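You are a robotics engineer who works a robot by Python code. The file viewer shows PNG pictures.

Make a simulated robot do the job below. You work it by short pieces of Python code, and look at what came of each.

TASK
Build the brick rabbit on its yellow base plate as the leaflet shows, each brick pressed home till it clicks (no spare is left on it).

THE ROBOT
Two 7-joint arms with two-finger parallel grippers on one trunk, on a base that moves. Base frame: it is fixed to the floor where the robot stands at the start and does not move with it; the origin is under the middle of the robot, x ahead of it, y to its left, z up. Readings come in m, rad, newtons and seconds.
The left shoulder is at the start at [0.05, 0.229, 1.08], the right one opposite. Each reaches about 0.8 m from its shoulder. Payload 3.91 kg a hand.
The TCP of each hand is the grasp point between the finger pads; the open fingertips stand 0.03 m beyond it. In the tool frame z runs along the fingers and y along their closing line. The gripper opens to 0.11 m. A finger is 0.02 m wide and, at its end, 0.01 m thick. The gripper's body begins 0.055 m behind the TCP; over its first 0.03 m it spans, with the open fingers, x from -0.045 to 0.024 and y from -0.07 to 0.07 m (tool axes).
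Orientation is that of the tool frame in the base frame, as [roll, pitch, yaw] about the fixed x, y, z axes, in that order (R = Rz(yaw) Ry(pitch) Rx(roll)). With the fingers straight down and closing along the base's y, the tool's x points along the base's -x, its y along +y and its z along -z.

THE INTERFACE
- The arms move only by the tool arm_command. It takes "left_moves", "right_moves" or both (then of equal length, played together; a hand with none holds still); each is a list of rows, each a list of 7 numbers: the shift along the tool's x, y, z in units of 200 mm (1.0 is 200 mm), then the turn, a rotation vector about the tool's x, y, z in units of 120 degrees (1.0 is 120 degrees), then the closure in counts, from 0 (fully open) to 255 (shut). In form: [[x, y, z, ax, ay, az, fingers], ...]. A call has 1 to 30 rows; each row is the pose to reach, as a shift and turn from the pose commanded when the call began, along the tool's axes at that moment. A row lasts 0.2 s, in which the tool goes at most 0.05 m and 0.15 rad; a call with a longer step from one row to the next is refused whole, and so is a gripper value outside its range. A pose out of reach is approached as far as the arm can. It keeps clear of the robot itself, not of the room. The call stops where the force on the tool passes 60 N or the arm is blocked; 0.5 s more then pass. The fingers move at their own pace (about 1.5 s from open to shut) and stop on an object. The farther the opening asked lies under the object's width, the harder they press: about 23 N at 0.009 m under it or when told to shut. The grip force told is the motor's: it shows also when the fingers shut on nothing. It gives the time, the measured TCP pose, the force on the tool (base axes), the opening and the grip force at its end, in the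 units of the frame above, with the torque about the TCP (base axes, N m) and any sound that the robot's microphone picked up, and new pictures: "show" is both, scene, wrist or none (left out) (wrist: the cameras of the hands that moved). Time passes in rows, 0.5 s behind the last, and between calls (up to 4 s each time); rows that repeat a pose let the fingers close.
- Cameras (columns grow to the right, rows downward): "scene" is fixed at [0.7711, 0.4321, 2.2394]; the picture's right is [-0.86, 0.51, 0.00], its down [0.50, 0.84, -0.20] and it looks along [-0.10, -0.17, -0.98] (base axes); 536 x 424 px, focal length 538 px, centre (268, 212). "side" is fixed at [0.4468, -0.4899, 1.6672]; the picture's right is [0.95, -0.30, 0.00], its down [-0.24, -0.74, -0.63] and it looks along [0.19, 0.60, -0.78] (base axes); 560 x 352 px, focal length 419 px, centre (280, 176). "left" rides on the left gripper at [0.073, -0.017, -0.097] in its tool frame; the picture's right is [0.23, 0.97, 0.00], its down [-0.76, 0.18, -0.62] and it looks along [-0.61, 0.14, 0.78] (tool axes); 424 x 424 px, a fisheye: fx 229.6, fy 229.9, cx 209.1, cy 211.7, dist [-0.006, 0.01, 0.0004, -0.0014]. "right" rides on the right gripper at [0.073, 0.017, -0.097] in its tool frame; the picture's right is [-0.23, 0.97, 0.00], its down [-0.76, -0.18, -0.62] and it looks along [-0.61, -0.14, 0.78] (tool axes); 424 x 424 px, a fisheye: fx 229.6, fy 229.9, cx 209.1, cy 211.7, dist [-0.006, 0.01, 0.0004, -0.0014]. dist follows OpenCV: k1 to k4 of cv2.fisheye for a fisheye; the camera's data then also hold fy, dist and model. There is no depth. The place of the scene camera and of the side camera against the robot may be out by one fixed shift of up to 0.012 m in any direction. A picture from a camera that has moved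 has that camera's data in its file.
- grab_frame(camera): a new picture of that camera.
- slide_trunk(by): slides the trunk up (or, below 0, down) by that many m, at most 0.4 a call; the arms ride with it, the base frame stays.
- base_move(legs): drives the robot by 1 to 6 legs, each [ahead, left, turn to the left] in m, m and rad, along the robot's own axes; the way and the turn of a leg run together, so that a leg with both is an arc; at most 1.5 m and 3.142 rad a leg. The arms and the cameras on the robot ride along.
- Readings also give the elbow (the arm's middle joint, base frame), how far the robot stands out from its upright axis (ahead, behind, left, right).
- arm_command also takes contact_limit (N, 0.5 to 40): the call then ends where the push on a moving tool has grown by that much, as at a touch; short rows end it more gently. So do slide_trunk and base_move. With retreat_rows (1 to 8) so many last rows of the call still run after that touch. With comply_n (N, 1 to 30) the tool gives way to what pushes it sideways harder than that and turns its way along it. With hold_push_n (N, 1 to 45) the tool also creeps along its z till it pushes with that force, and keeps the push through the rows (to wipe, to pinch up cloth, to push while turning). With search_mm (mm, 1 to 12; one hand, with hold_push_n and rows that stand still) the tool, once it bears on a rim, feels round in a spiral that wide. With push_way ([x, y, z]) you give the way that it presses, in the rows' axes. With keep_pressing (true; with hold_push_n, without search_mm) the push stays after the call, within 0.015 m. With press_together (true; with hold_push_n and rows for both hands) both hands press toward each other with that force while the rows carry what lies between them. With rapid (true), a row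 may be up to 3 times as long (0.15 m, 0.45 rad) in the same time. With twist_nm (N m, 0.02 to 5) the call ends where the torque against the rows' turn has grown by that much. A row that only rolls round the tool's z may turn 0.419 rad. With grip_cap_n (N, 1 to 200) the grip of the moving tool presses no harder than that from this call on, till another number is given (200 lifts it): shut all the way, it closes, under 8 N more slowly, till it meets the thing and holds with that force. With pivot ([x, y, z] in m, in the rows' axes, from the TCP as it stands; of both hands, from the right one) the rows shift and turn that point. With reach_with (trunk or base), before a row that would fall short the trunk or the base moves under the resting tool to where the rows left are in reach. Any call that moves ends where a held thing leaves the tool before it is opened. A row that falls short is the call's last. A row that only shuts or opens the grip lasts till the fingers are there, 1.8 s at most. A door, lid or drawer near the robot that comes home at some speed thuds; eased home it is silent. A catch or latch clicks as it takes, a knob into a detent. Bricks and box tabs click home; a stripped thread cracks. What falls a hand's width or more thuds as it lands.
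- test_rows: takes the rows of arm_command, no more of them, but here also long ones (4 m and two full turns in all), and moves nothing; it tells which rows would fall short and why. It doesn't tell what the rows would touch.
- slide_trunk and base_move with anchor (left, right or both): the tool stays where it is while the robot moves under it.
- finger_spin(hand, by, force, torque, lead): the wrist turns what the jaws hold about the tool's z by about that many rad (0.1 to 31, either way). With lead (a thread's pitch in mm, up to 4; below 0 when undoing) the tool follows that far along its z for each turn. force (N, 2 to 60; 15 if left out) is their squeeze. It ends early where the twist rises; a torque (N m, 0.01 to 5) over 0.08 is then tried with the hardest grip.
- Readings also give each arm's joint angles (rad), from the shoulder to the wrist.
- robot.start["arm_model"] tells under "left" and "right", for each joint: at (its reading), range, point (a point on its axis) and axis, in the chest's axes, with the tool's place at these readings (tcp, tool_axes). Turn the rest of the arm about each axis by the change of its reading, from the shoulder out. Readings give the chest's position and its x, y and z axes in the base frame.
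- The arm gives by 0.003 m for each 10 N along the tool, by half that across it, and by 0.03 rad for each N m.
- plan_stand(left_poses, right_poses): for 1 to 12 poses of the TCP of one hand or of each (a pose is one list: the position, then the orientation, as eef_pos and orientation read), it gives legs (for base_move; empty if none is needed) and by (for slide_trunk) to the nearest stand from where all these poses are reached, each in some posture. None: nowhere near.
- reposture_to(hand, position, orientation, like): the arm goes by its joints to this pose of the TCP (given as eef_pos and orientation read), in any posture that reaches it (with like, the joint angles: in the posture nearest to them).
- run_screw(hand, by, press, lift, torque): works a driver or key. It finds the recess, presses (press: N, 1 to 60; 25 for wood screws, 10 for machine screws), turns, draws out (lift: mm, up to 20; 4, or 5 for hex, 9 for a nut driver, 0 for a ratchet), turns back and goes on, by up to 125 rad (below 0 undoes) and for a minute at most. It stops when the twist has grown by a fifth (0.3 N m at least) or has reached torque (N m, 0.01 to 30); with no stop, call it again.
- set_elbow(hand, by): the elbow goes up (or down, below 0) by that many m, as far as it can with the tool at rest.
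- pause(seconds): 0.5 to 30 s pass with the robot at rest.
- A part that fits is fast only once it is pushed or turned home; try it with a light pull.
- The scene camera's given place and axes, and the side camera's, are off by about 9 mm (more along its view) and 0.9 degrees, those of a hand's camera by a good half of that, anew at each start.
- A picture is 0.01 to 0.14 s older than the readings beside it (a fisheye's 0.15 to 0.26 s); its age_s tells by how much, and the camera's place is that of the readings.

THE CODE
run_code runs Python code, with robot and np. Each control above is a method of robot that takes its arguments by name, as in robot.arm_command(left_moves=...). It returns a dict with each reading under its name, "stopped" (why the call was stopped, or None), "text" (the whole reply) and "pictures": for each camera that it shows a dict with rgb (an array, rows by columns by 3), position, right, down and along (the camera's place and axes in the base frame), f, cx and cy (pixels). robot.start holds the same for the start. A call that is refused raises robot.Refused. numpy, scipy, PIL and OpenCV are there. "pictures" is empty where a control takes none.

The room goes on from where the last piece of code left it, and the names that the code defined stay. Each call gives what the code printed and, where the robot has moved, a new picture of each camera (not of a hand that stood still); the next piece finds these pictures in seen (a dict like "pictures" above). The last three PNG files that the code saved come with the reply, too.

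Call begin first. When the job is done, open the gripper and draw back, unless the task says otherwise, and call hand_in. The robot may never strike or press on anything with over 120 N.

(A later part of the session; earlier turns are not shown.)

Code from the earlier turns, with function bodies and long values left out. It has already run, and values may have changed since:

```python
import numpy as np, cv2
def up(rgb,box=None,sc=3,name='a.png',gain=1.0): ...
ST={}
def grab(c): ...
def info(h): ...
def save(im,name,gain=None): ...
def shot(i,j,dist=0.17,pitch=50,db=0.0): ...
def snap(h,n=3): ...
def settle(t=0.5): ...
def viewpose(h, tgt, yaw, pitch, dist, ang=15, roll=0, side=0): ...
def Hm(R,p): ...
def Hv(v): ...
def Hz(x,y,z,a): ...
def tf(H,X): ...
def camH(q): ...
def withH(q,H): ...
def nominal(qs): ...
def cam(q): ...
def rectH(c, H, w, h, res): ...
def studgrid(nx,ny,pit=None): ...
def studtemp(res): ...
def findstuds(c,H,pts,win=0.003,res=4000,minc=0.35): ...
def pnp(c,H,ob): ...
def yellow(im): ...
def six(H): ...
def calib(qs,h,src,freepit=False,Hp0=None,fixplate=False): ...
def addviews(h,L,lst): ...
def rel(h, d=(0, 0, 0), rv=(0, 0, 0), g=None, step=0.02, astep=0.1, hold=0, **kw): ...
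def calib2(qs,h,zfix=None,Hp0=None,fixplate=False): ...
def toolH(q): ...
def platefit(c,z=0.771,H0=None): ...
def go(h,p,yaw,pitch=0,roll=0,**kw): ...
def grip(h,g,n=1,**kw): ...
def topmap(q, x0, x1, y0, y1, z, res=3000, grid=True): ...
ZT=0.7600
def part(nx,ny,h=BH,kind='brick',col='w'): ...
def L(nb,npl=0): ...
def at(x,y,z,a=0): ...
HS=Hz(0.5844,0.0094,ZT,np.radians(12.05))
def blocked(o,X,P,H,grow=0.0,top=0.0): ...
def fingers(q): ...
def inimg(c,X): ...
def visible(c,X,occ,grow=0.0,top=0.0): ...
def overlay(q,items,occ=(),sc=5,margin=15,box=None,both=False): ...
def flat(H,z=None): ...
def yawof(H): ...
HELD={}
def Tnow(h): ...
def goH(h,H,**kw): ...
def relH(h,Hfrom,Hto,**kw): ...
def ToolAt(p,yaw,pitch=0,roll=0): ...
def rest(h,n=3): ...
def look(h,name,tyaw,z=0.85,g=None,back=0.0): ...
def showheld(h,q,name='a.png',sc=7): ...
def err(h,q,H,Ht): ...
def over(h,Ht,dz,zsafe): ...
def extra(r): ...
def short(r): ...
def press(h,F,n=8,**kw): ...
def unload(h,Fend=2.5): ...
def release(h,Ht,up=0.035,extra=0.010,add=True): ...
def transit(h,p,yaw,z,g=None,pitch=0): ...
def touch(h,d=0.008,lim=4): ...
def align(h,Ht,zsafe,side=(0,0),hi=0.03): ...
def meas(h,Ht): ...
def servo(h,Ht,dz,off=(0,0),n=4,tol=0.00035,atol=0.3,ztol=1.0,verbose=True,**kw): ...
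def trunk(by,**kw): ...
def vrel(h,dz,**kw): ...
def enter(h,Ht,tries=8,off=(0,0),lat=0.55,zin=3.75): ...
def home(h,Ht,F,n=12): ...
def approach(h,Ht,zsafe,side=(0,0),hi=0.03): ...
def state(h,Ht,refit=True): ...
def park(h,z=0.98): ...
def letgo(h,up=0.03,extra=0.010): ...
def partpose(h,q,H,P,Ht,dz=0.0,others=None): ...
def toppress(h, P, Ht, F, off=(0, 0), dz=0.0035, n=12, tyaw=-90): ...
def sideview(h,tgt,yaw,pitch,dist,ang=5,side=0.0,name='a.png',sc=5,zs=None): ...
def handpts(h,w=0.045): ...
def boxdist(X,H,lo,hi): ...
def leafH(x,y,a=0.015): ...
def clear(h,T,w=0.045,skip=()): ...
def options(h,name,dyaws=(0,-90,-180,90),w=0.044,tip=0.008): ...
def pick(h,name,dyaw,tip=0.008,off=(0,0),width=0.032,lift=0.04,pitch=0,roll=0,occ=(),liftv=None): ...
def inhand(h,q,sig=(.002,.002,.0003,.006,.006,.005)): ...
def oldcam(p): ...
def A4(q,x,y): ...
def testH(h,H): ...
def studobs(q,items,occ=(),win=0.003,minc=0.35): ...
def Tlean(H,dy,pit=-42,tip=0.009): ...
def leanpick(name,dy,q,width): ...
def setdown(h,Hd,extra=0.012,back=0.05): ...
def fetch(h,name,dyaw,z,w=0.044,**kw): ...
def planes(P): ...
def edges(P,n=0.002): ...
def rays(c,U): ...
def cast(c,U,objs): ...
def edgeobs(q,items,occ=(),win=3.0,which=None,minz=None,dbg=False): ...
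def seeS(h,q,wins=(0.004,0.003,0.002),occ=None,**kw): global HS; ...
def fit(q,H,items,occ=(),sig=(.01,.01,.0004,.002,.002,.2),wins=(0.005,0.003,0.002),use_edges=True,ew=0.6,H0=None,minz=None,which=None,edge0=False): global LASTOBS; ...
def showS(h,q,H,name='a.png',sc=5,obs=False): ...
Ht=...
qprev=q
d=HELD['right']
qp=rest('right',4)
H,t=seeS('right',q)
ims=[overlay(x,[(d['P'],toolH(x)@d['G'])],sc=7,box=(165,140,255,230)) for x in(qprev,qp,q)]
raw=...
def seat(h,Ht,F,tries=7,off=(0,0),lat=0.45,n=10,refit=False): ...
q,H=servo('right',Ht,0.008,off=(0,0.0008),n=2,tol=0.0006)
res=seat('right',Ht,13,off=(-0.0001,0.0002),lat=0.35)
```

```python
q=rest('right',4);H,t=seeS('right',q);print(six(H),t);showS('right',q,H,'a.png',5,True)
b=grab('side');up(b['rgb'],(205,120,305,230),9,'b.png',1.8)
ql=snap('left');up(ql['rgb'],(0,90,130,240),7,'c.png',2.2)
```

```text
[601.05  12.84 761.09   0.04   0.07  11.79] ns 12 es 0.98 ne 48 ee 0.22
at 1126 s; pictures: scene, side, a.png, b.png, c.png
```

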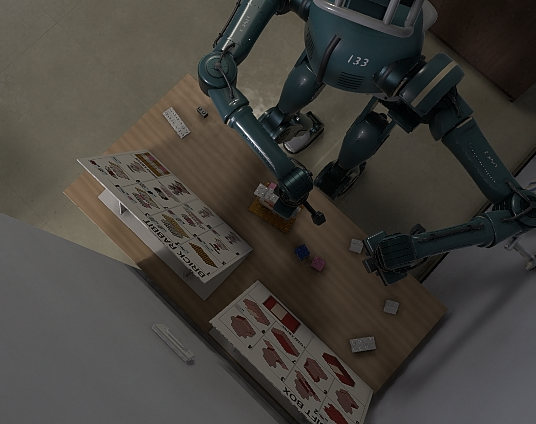

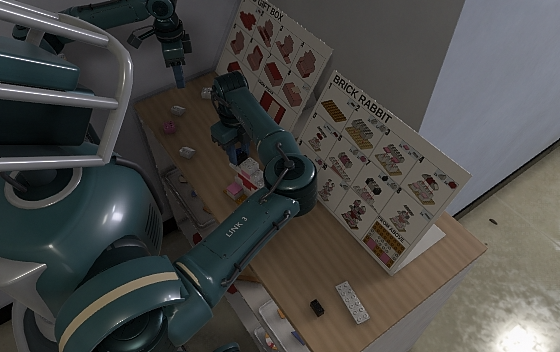

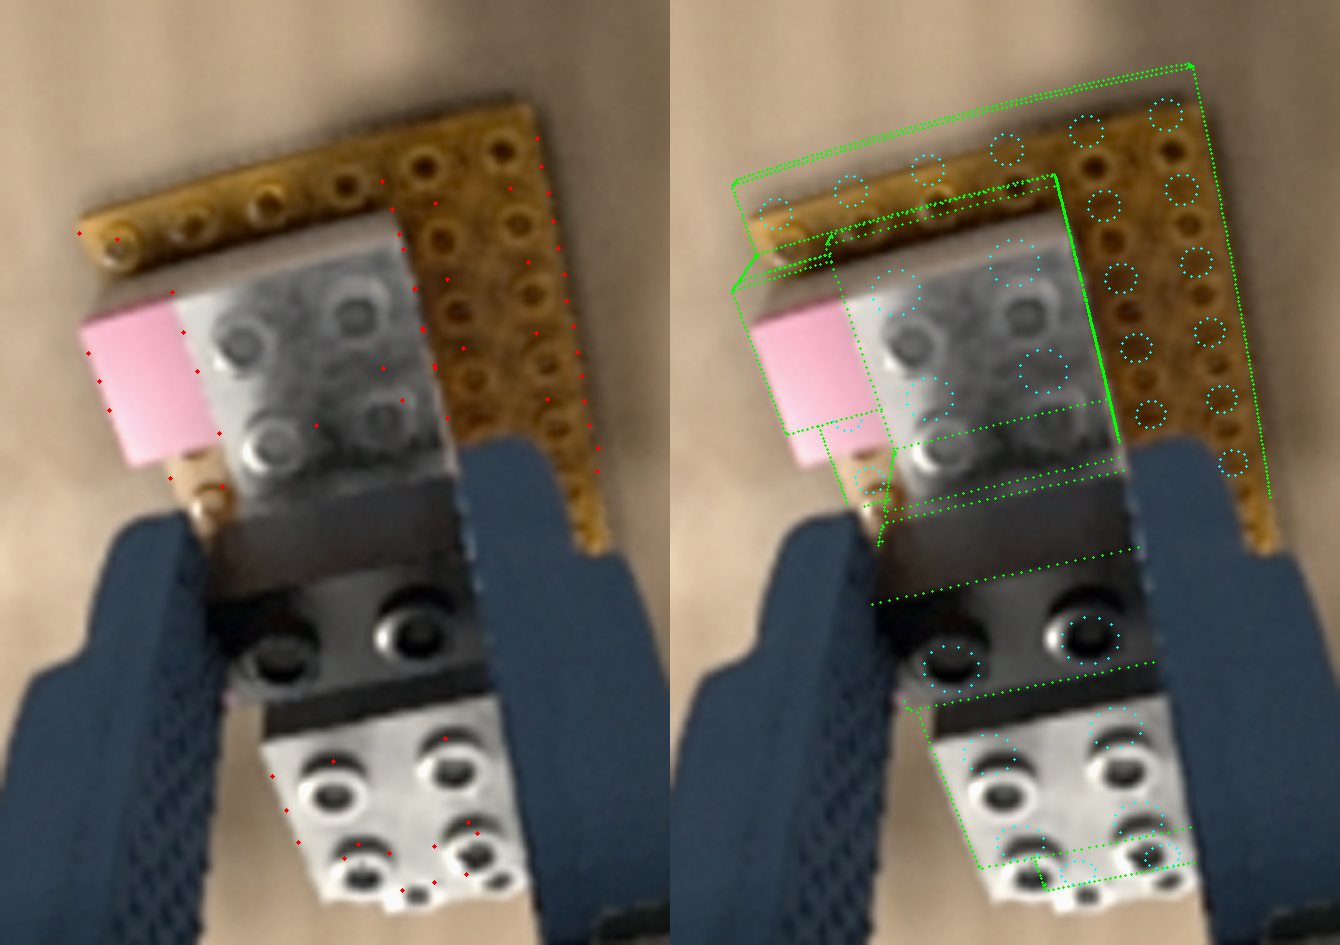

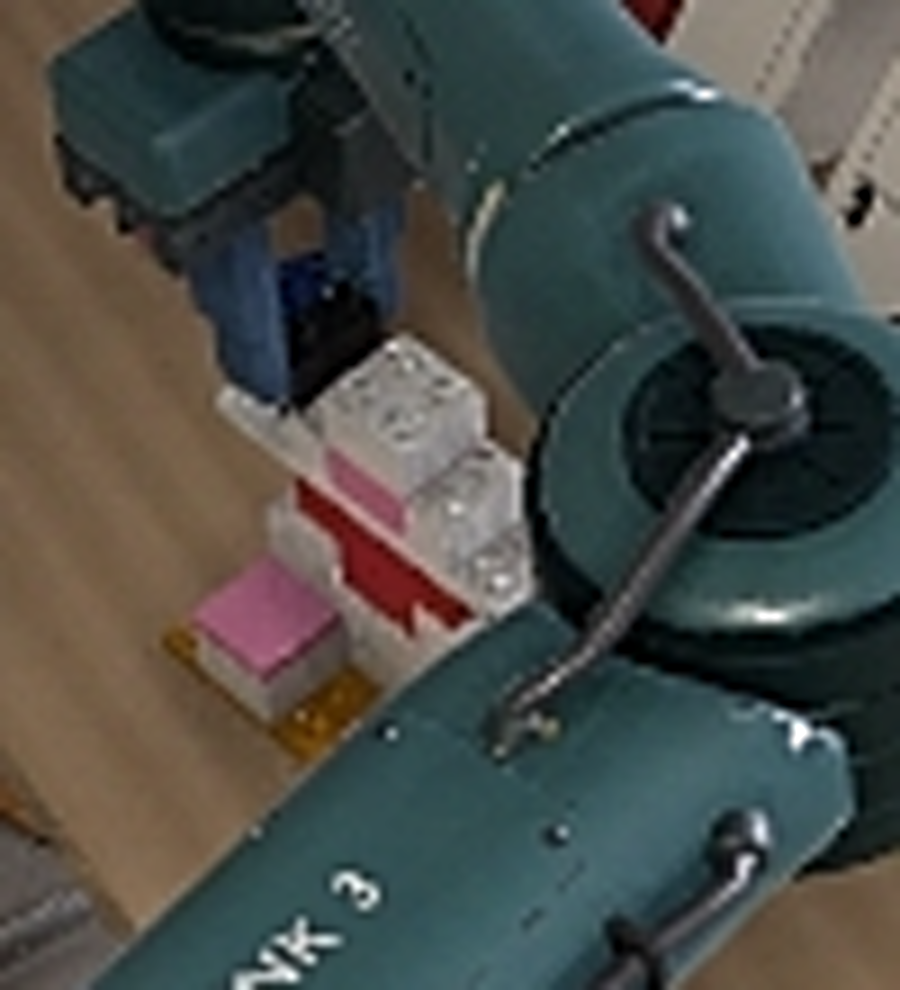

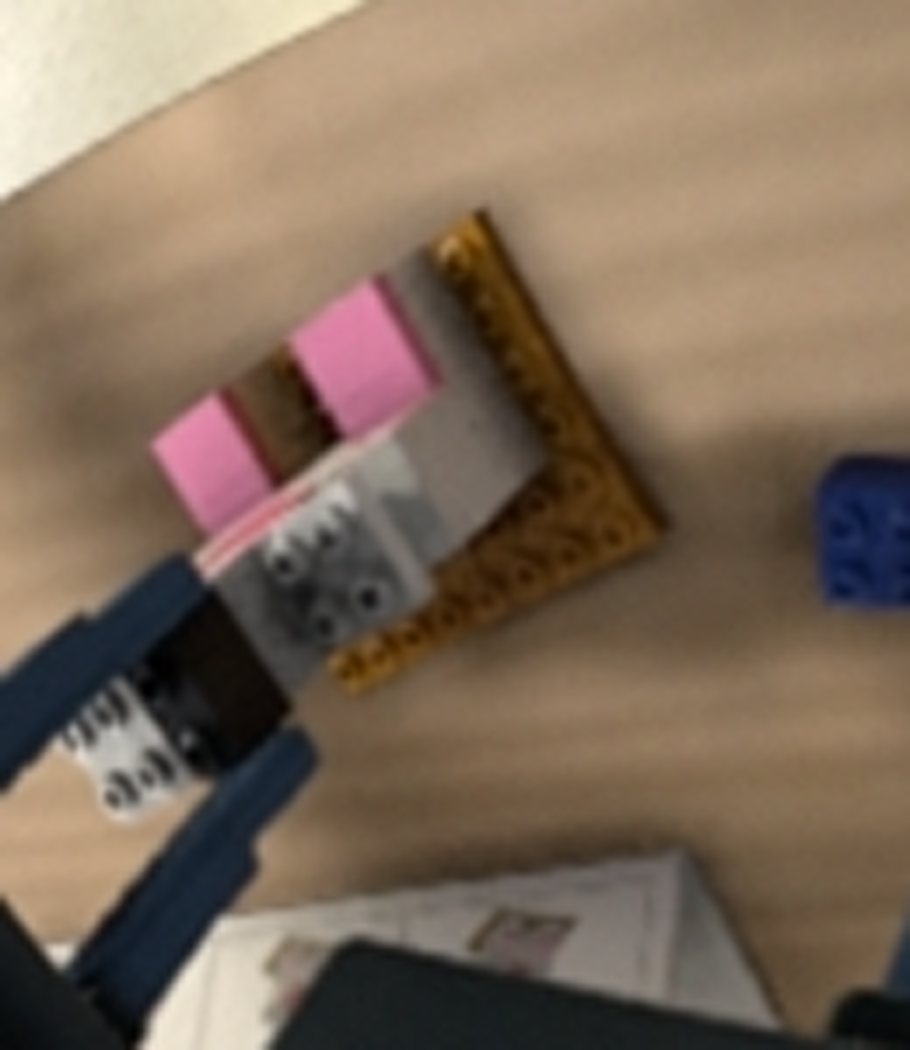

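```python
unload('right'); vrel('right',0.003); vrel('right',0.017,step=0.005); q=rest('right',4)
def reacquire(h,q,rngx=(-6,0,6),rngy=(-8,0,8)):
    global HS
    HS0=HS.copy();best=None
    for dx in rngx:
        for dy in rngy:
            HS=HS0@at(dx,dy,0);H,t=seeS(h,q,wins=(0.005,0.003,0.002));w=t.split();sc=int(w[1])/(0.15+float(w[3]))
            if best is None or sc>best[0]: best=(sc,H,t)
    HS=flat(best[1],ZT);print(' reacquired',six(best[1]),best[2]);return best[1]
H=reacquire('right',q,(-3,3),(-12,-7,-2)); H,t=seeS('right',q); showS('right',q,H,'a.png',5,True); print(six(err('right',q,H,Ht)),t)
```

```text
unloaded [ 1.1 -0.1  1.7]
 reacquired [602.55   4.61 760.54   0.15  -0.05  11.83] ns 17 es 0.35 ne 65 ee 0.24
[-0.55  7.79 23.38 -0.25 -0.02 -0.52] ns 17 es 0.35 ne 65 ee 0.23
at 1132 s; pictures: scene, right, side, a.png
```

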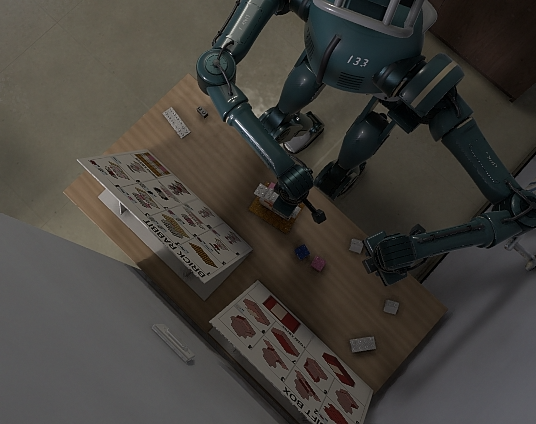

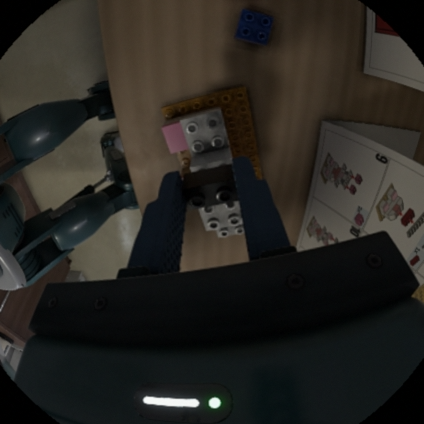

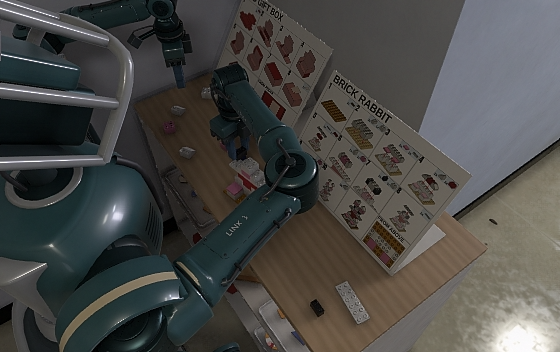

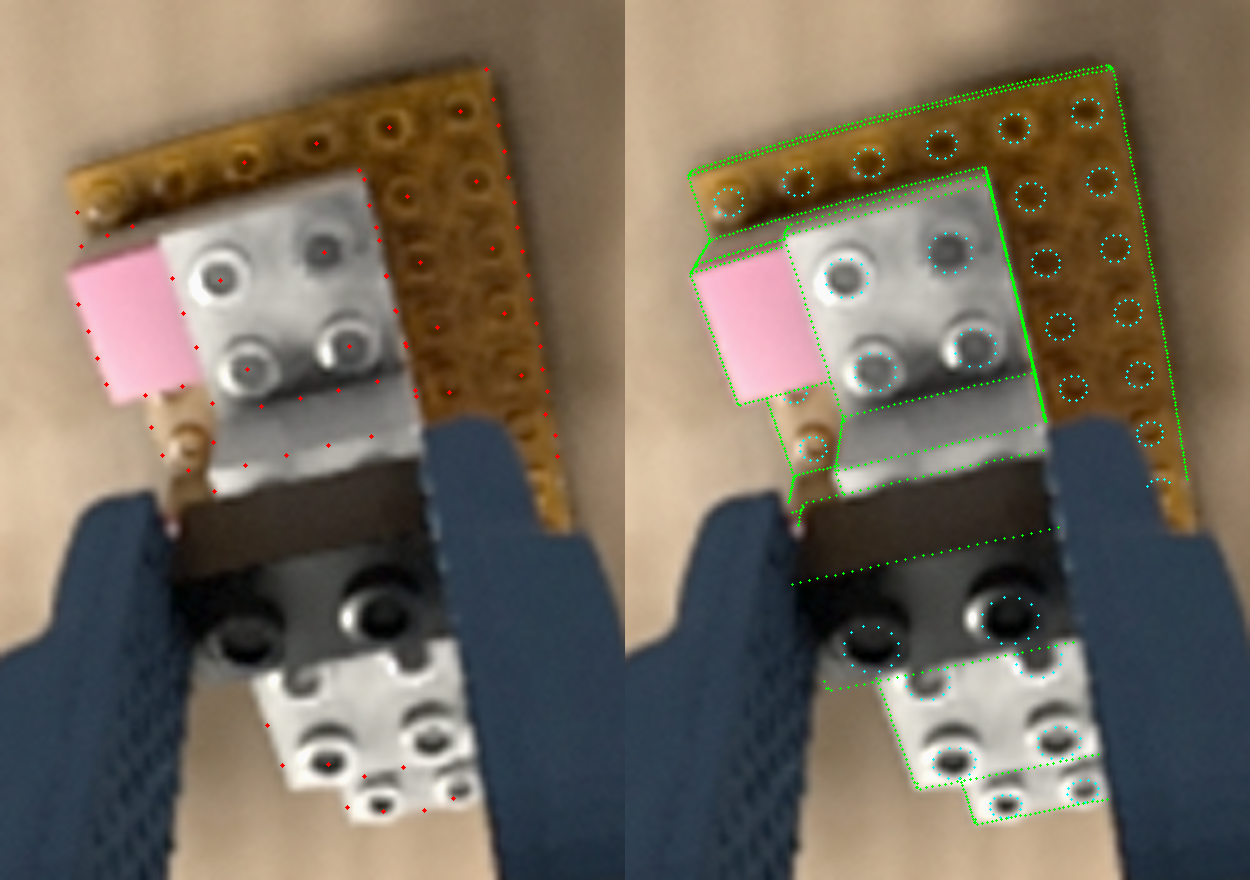

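```python
_seeS=seeS
def seeS(h,q,wins=(0.004,0.003,0.002),occ=None,guard=True,**kw):
    global HS
    HS0=HS.copy();H,t=_seeS(h,q,wins=wins,occ=occ,**kw);w=t.split()
    if guard and int(w[1])>=4 and float(w[3])>0.58:
        best=None
        for dx,dy in[(0,0),(0,7),(0,-7),(7,0),(-7,0)]:
            HS=HS0@at(dx,dy,0);H2,t2=_seeS(h,q,wins=(0.005,0.003,0.002),occ=occ,**kw);w=t2.split();sc=int(w[1])/(0.15+float(w[3]))
            if best is None or sc>best[0]: best=(sc,H2,t2)
        H,t=best[1:];HS=flat(H,ZT);print('  guard:',six(H),t)
    return H,t
q,H=servo('right',Ht,0.022,off=(0,0.002),n=3,tol=0.0007)
q,H=servo('right',Ht,0.008,off=(0,0.0015),n=1,tol=0.0007)
res=seat('right',Ht,18,off=(0,0.0002),lat=0.38);print(res)
q=rest('right',4);H,t=seeS('right',q);showS('right',q,H,'a.png',5,True)
```

```text
servo 0 [-0.68  5.98  1.25 -0.25  0.02 -0.53] ns 15 es 0.32 ne 66 ee 0.29
 servo 1 [-0.49  0.37 -0.    0.19  0.21  0.  ] ns 19 es 0.27 ne 65 ee 0.24
 servo 0 [-0.48  0.91 14.04  0.2   0.23 -0.03] ns 19 es 0.25 ne 66 ee 0.29
 servo 1 [-0.52  0.81  1.58 -0.2  -0.01 -0.03] ns 16 es 0.27 ne 62 ee 0.22
 servo 2 [ 0.08  0.22  0.03  0.14 -0.15  0.02] ns 18 es 0.27 ne 62 ee 0.27
 down [-0.17 -0.05  2.84  0.17 -0.13  0.17] F [0.4, 0.3, 3.3]
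 press 18 F [1.2, -1.5, 17.1] z 0.9052 heard: click
 state [-0.1   0.07  0.03  0.08 -0.26  0.17] ns 19 es 0.26 ne 61 ee 0.25 F [-0.2, -1.2, 17.8] Tq [-0.14, 0.01, 0.04] S [602.88   5.58  11.67]
click
at 1144 s; pictures: scene, right, side, a.png
```

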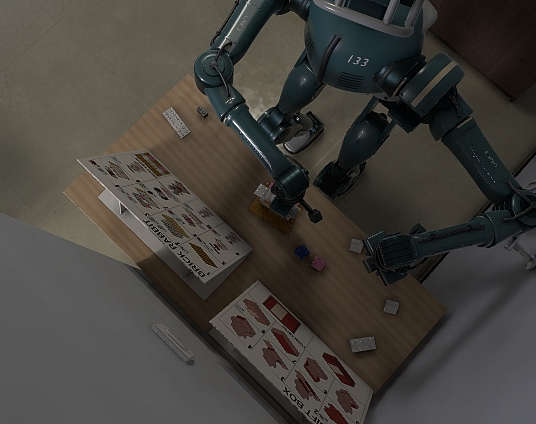

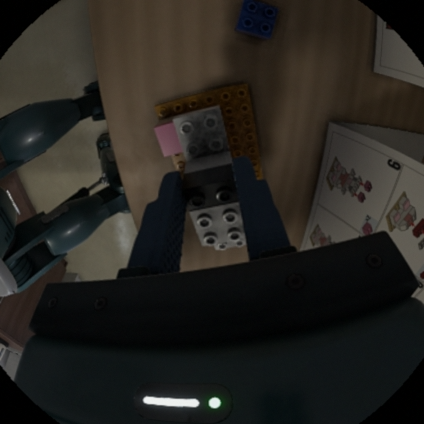

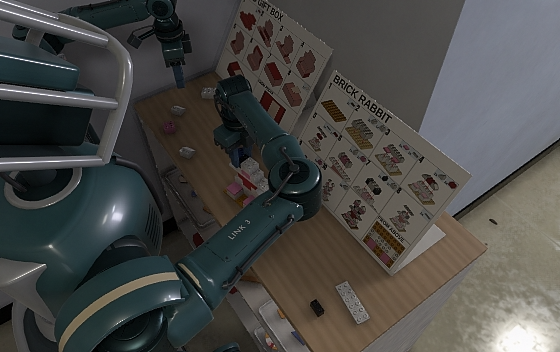

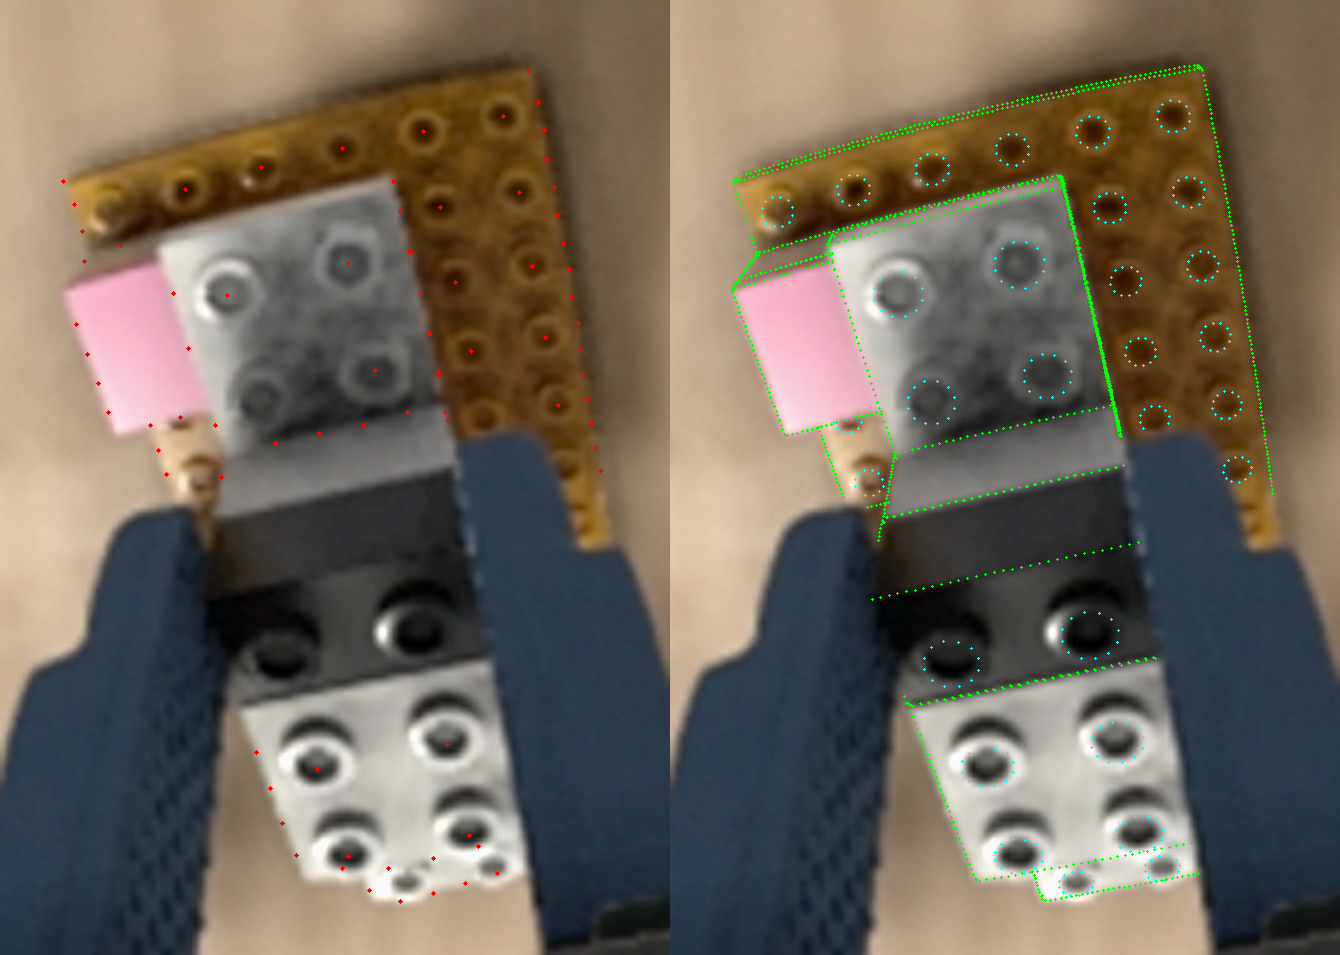

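```python
q,H=release('right',Ht); showS('right',q,H,'c.png',4)
q=fetch('right','K2',-90,0.985,tip=0.006,off=(0,-0.005))
Ht=at(0,-24,L(5,1),0)
q,H=approach('right',Ht,0.995,side=(0,-0.002)); showS('right',q,H,'a.png',4,True)
```

```text
unloaded [-0.4  0.4  1.8]
 placed [-0.01  0.27 -0.26  0.19  0.3   0.12] ns 0 es 0.00 ne 7 ee 0.44 | S [604.53   5.29  11.68] ns 19 es 0.28 ne 111 ee 0.17
{'leaf': 164, 'wall': 804, 'table': 6, 'tower': 215, 'PL26': 48}
look K2 [ 555.23 -344.11  759.26   -0.      0.     88.64] ns 0 es 0.00 ne 18 ee 0.16
 pre [ 555.5  -343.66  759.65    0.      0.01   88.98] ns 0 es 0.00 ne 19 ee 0.30
 open [   4.67   -0.47   36.12 -179.78    0.16   90.94] ns 0 es 0.00 ne 19 ee 0.25
right T [ 0.5608 -0.3435  0.7953] z [-0.0029  0.0046 -1.    ] y [0.0134 0.9999 0.0046] F [0.0, -0.2, 0.3] w 0.0307 gf 22.8 elb [ 0.4093 -0.5927  1.0602] q [1.236, 1.035, -1.644, 2.073, -1.895, 1.34, -2.046]
 inhand [   4.82   -0.01   36.17 -179.8     0.12   89.98] ns 0 es 0.00 ne 16 ee 0.30
 servo 0 [ 1.54  0.64  2.96 -0.16  0.07  0.13] ns 24 es 0.23 ne 73 ee 0.18
 servo 1 [-0.02  0.1   0.72 -0.18  0.03  0.15] ns 24 es 0.26 ne 96 ee 0.21
 inhand [   4.91    0.     36.22 -179.91    0.14   90.01] ns 0 es 0.00 ne 17 ee 0.32
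 servo 0 [ 0.2   0.16 19.75 -0.29  0.03  0.13] ns 24 es 0.27 ne 90 ee 0.20
 servo 1 [ 0.56 -0.23  1.17  0.19  0.33  0.09] ns 25 es 0.29 ne 66 ee 0.16
at 1172 s; pictures: scene, right, side, c.png, b.png, a.png
```

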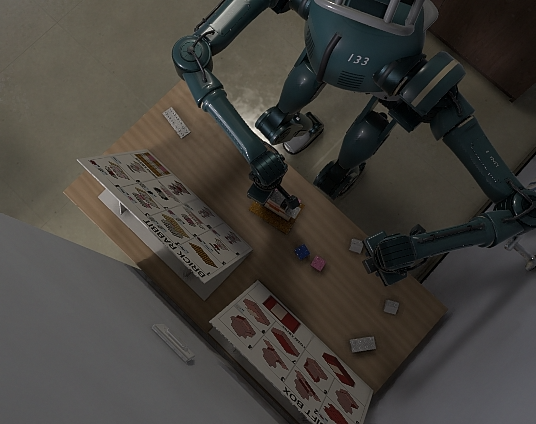

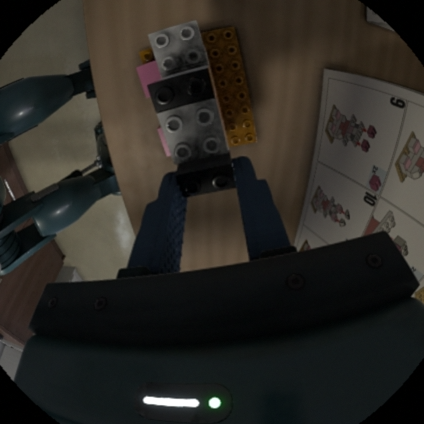

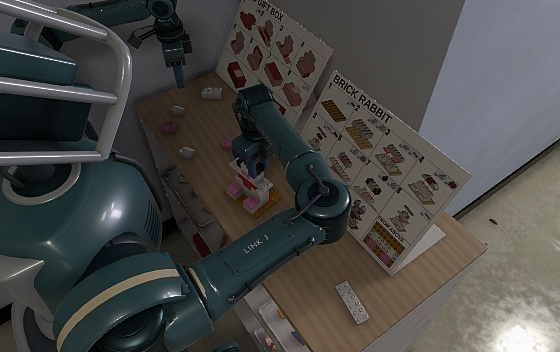

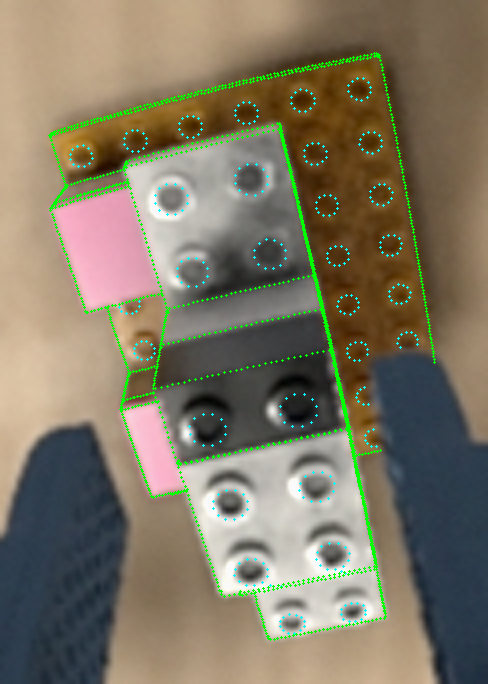

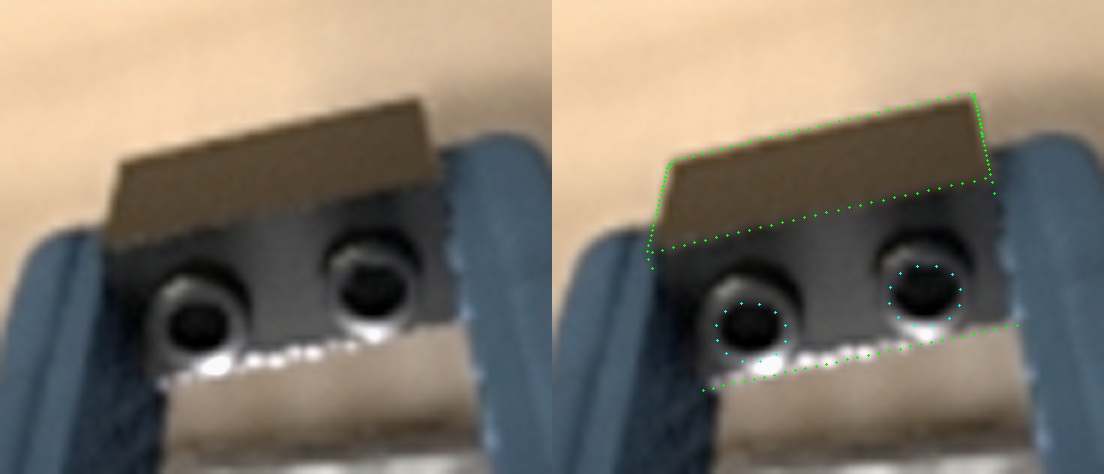

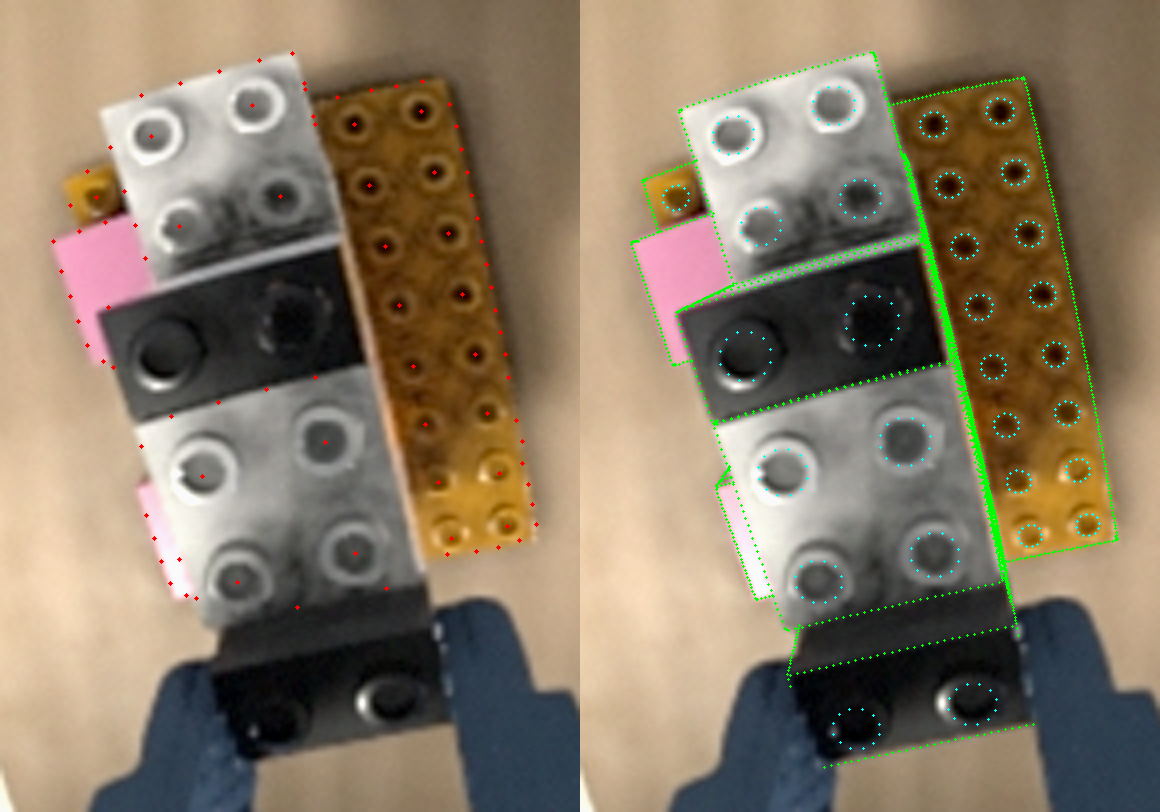

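```python
res=seat('right',Ht,18,off=(0,-0.0002),lat=0.38);print(res)
if res=='click':
    q,H=release('right',Ht); showS('right',q,H,'c.png',4)
    q=fetch('right','PL26',-90,0.985,w=0.042,tip=0.0015)
    Ht=at(0,0,L(6,1),0)
    q,H=approach('right',Ht,1.0); showS('right',q,H,'a.png',4,True)
```

```text
servo 7 [-0.1   0.28 -0.01  0.12 -0.04  0.06] ns 25 es 0.33 ne 92 ee 0.21
 down [-0.08 -0.01  3.15  0.15 -0.02  0.31] F [-1.3, -0.5, 4.1]
 press 18 F [-0.4, -3.6, 17.9] z 0.9045 heard: click
 state [ 0.02  0.03  0.11  0.2  -0.44  0.32] ns 25 es 0.28 ne 90 ee 0.19 F [-0.1, -4.2, 18.6] Tq [-0.05, -0.04, 0.05] S [602.81   5.47  11.54]
click
 unloaded [-0.3 -0.6  2.9]
 placed [ 0.05  0.2  -0.24 -0.02  0.01  0.01] ns 0 es 0.00 ne 5 ee 0.06 | S [603.34   5.59  11.61] ns 25 es 0.23 ne 113 ee 0.15
{'leaf': 72, 'wall': 804, 'table': 2, 'tower': 217, 'B22': 410}
look PL26 [ 628.32 -375.11  759.75    0.01    0.03   -8.23] ns 12 es 0.18 ne 52 ee 0.12
 pre [ 629.2  -375.53  760.12    0.01    0.03   -8.25] ns 12 es 0.19 ne 51 ee 0.10
 open [ -0.13  -0.82  31.91 179.87  -0.11  90.17] ns 12 es 0.25 ne 50 ee 0.13
right T [ 0.6294 -0.3753  0.792 ] z [ 0.001   0.0029 -1.    ] y [ 0.9901 -0.1403  0.0006] F [0.4, 0.1, 0.2] w 0.031 gf 23.1 elb [ 0.4231 -0.5807  1.0704] q [1.311, 0.972, -1.677, 1.792, -1.791, 1.29, -0.569]
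 inhand [ -0.13   0.22  32.01 179.93  -0.3   90.09] ns 12 es 0.26 ne 22 ee 0.14
 servo 0 [ 0.9   0.4   3.04  0.   -0.11 -0.03] ns 15 es 0.24 ne 48 ee 0.14
 servo 1 [ 1.07  0.35  1.04  0.01 -0.06 -0.05] ns 14 es 0.24 ne 46 ee 0.16
 servo 2 [ 0.32 -0.26  0.24  0.04 -0.06 -0.01] ns 16 es 0.22 ne 49 ee 0.15
 inhand [ -0.16   0.12  31.96 179.83   0.07  90.13] ns 12 es 0.26 ne 24 ee 0.10
 servo 0 [ 0.21 -0.24 19.2  -0.08 -0.45 -0.02] ns 16 es 0.20 ne 47 ee 0.16
 servo 1 [-0.41  0.35  0.68  0.12  0.2  -0.12] ns 16 es 0.23 ne 47 ee 0.25
at 1214 s; pictures: scene, right, side, c.png, b.png, a.png
```

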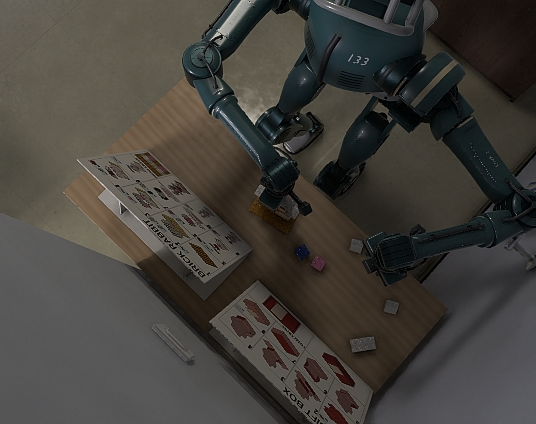

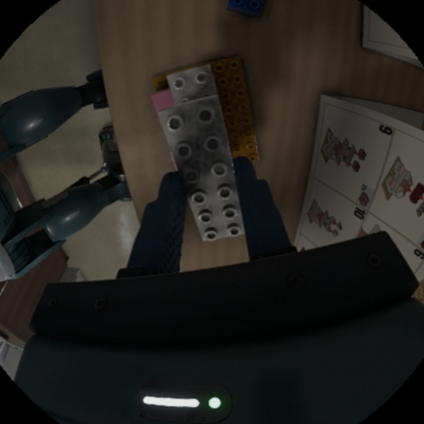

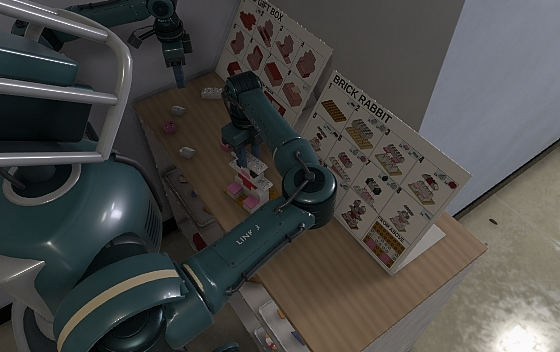

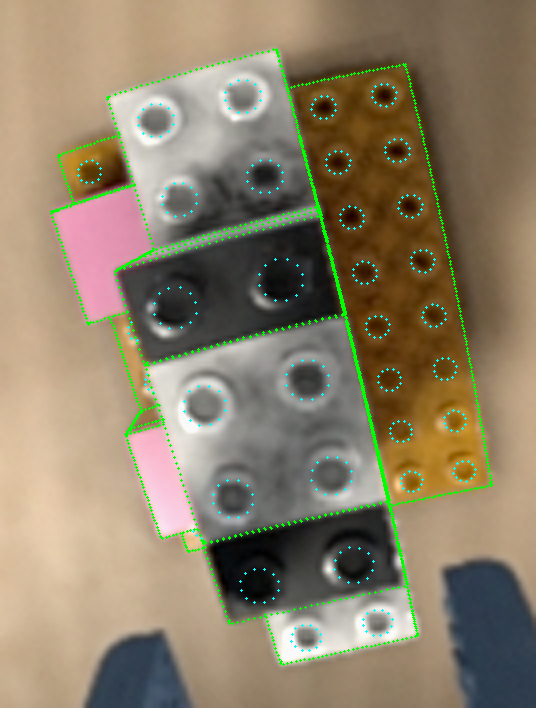

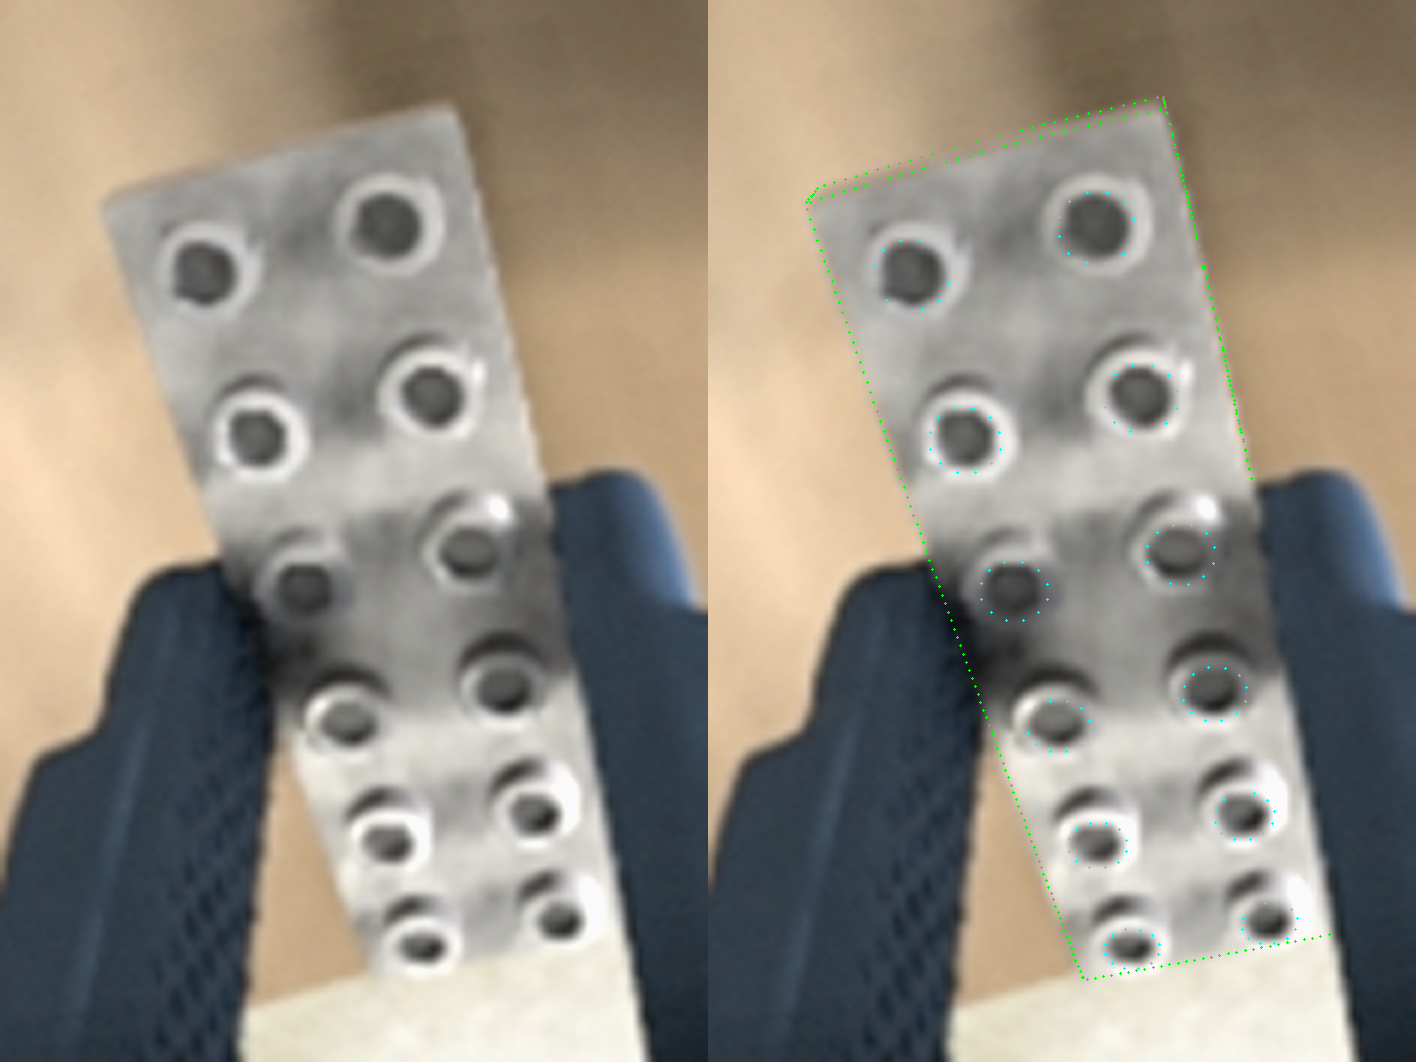

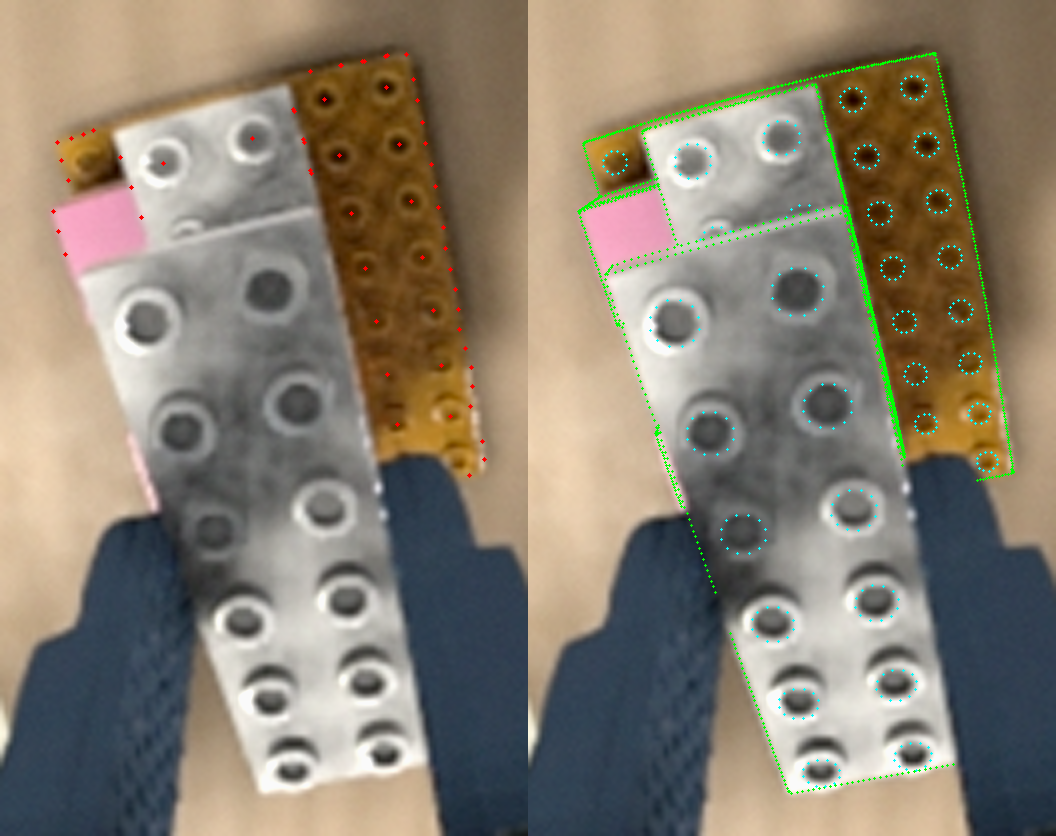

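```python
res=seat('right',Ht,25,n=12,lat=0.4);print(res)
q=rest('right',4);H,t=seeS('right',q);showS('right',q,H,'a.png',4,True)
```

```text
servo 1 [-0.26  0.21 -0.05  0.09  0.2  -0.05] ns 16 es 0.24 ne 48 ee 0.23
 down [-0.21 -0.15  3.94  0.14  0.21  0.16] F [-1.2, 0.2, 2.7]
 press 25 F [-1.2, -2.1, 24.6] z 0.9195 heard: click
 state [-0.22 -0.09  0.23  0.2  -0.07 -0.02] ns 16 es 0.27 ne 52 ee 0.16 F [-0.2, -2.5, 25.2] Tq [-0.14, 0.05, 0.03] S [603.99   6.89  11.48]
click
at 1221 s; pictures: scene, right, side, a.png
```

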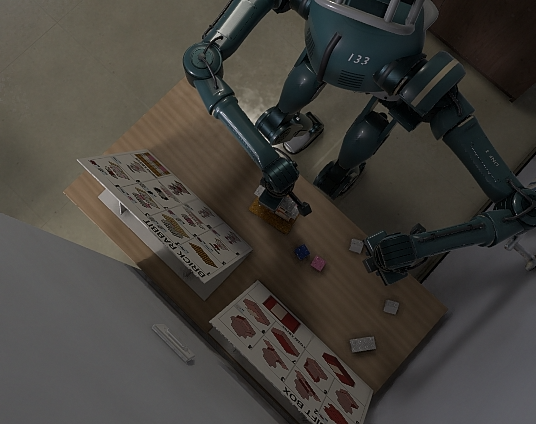

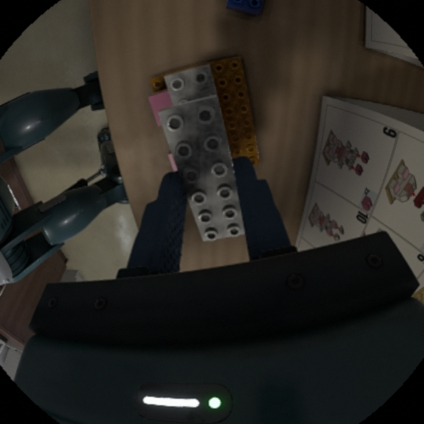

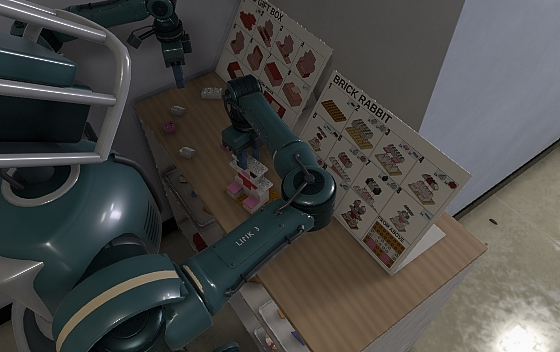

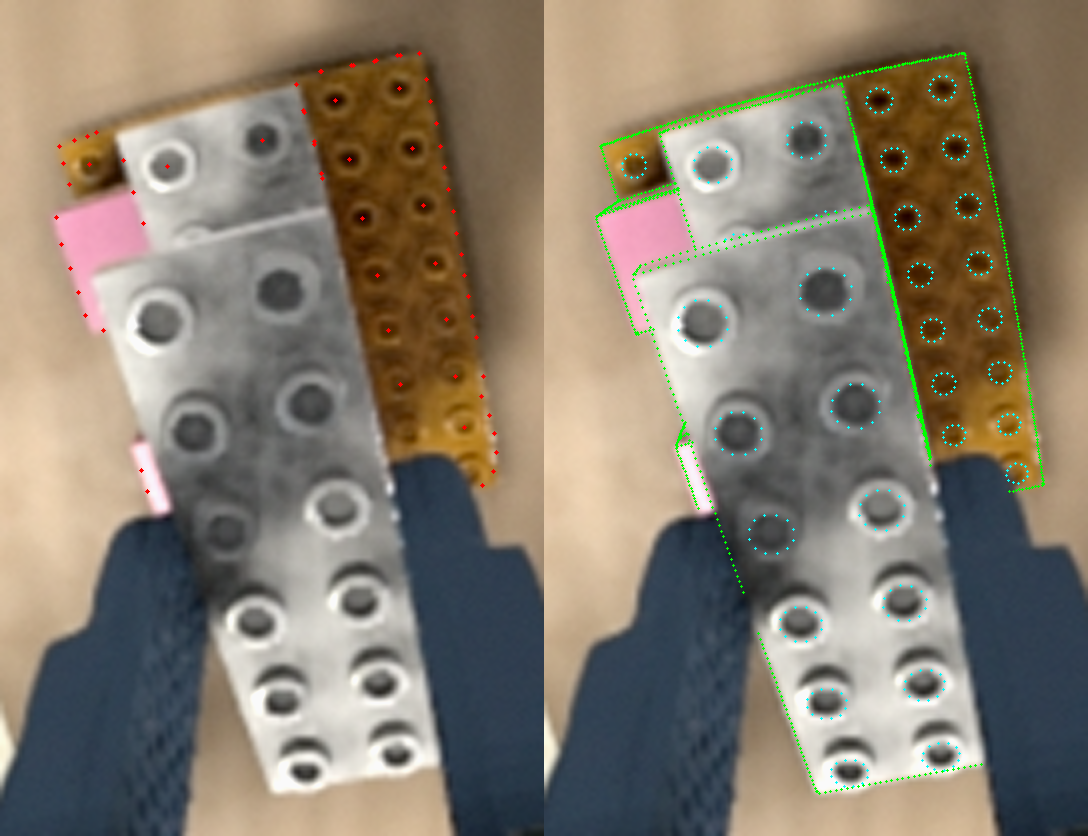

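```python
q,H=release('right',Ht); showS('right',q,H,'c.png',4)
park('right',1.03)
options('left','P22a',(-90,90)); options('left','P22b')
q=fetch('left','P22a',-90,1.0,tip=0.007,off=(0,0.003))
Ht=at(0,-32,L(6,2),0)
q,H=approach('left',Ht,1.01); showS('left',q,H,'a.png',4,True)
```

```text
unloaded [0.1 1.4 1.9]
 placed [ 0.07  0.2   0.42  0.45 -0.75 -0.01] ns 12 es 0.19 ne 52 ee 0.11 | S [603.75   6.5   11.44] ns 28 es 0.26 ne 106 ee 0.15
P22a -90 -79 {'leaf': 103, 'wall': 233, 'table': 8, 'tower': 63, 'B22': 24}
P22a 90 101 {'leaf': 103, 'wall': 263, 'table': 8, 'tower': 52, 'B22': 24}
P22b 0 -15 {'leaf': 210, 'wall': 99, 'table': 8, 'tower': 213, 'S3': 25}
P22b -90 -105 {'leaf': 200, 'wall': 64, 'table': 8, 'tower': 217, 'S3': 38}
P22b -180 -195 {'leaf': 184, 'wall': 93, 'table': 8, 'tower': 222, 'S3': 25}
P22b 90 75 {'leaf': 195, 'wall': 99, 'table': 8, 'tower': 187, 'S3': 38}
{'leaf': 103, 'wall': 233, 'table': 7, 'tower': 63, 'B22': 23}
look P22a [636.46 196.2  759.43  -0.    -0.    11.58] ns 4 es 0.08 ne 29 ee 0.17
 pre [636.04 196.39 759.56  -0.01  -0.02  11.19] ns 4 es 0.17 ne 30 ee 0.31
 open [  -3.86    0.24   36.8  -179.89   -0.05   89.7 ] ns 4 es 0.19 ne 24 ee 0.29
left T [0.6348 0.1983 0.7974] z [ 0.0008 -0.0009 -1.    ] y [0.9808 0.1949 0.0006] F [-0.2, 0.3, -0.7] w 0.0306 gf 23.1 elb [0.4036 0.38   1.061 ] q [1.22, 1.042, -1.541, 1.749, 1.346, -1.333, -0.646]
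 inhand [  -3.86    0.05   36.92 -179.98   -0.04   89.95] ns 4 es 0.34 ne 16 ee 0.28
 servo 0 [-1.43  1.67  6.36 -0.38  0.06 -0.37] ns 13 es 0.19 ne 84 ee 0.17
 servo 1 [ 0.41  1.61  0.47 -0.12 -0.34  0.17] ns 13 es 0.23 ne 85 ee 0.17
 servo 2 [ 0.23  0.34  0.4   0.33 -0.08  0.17] ns 13 es 0.21 ne 82 ee 0.18
 inhand [  -3.81   -0.01   36.83 -179.86   -0.04   89.93] ns 4 es 0.37 ne 16 ee 0.20
 servo 0 [ 0.34  0.51 19.48  0.47 -0.07  0.12] ns 13 es 0.19 ne 80 ee 0.19
 servo 1 [-0.36 -0.    1.26 -0.19  0.15  0.15] ns 14 es 0.25 ne 58 ee 0.15
at 1253 s; pictures: scene, right, left, side, c.png, b.png, a.png
```

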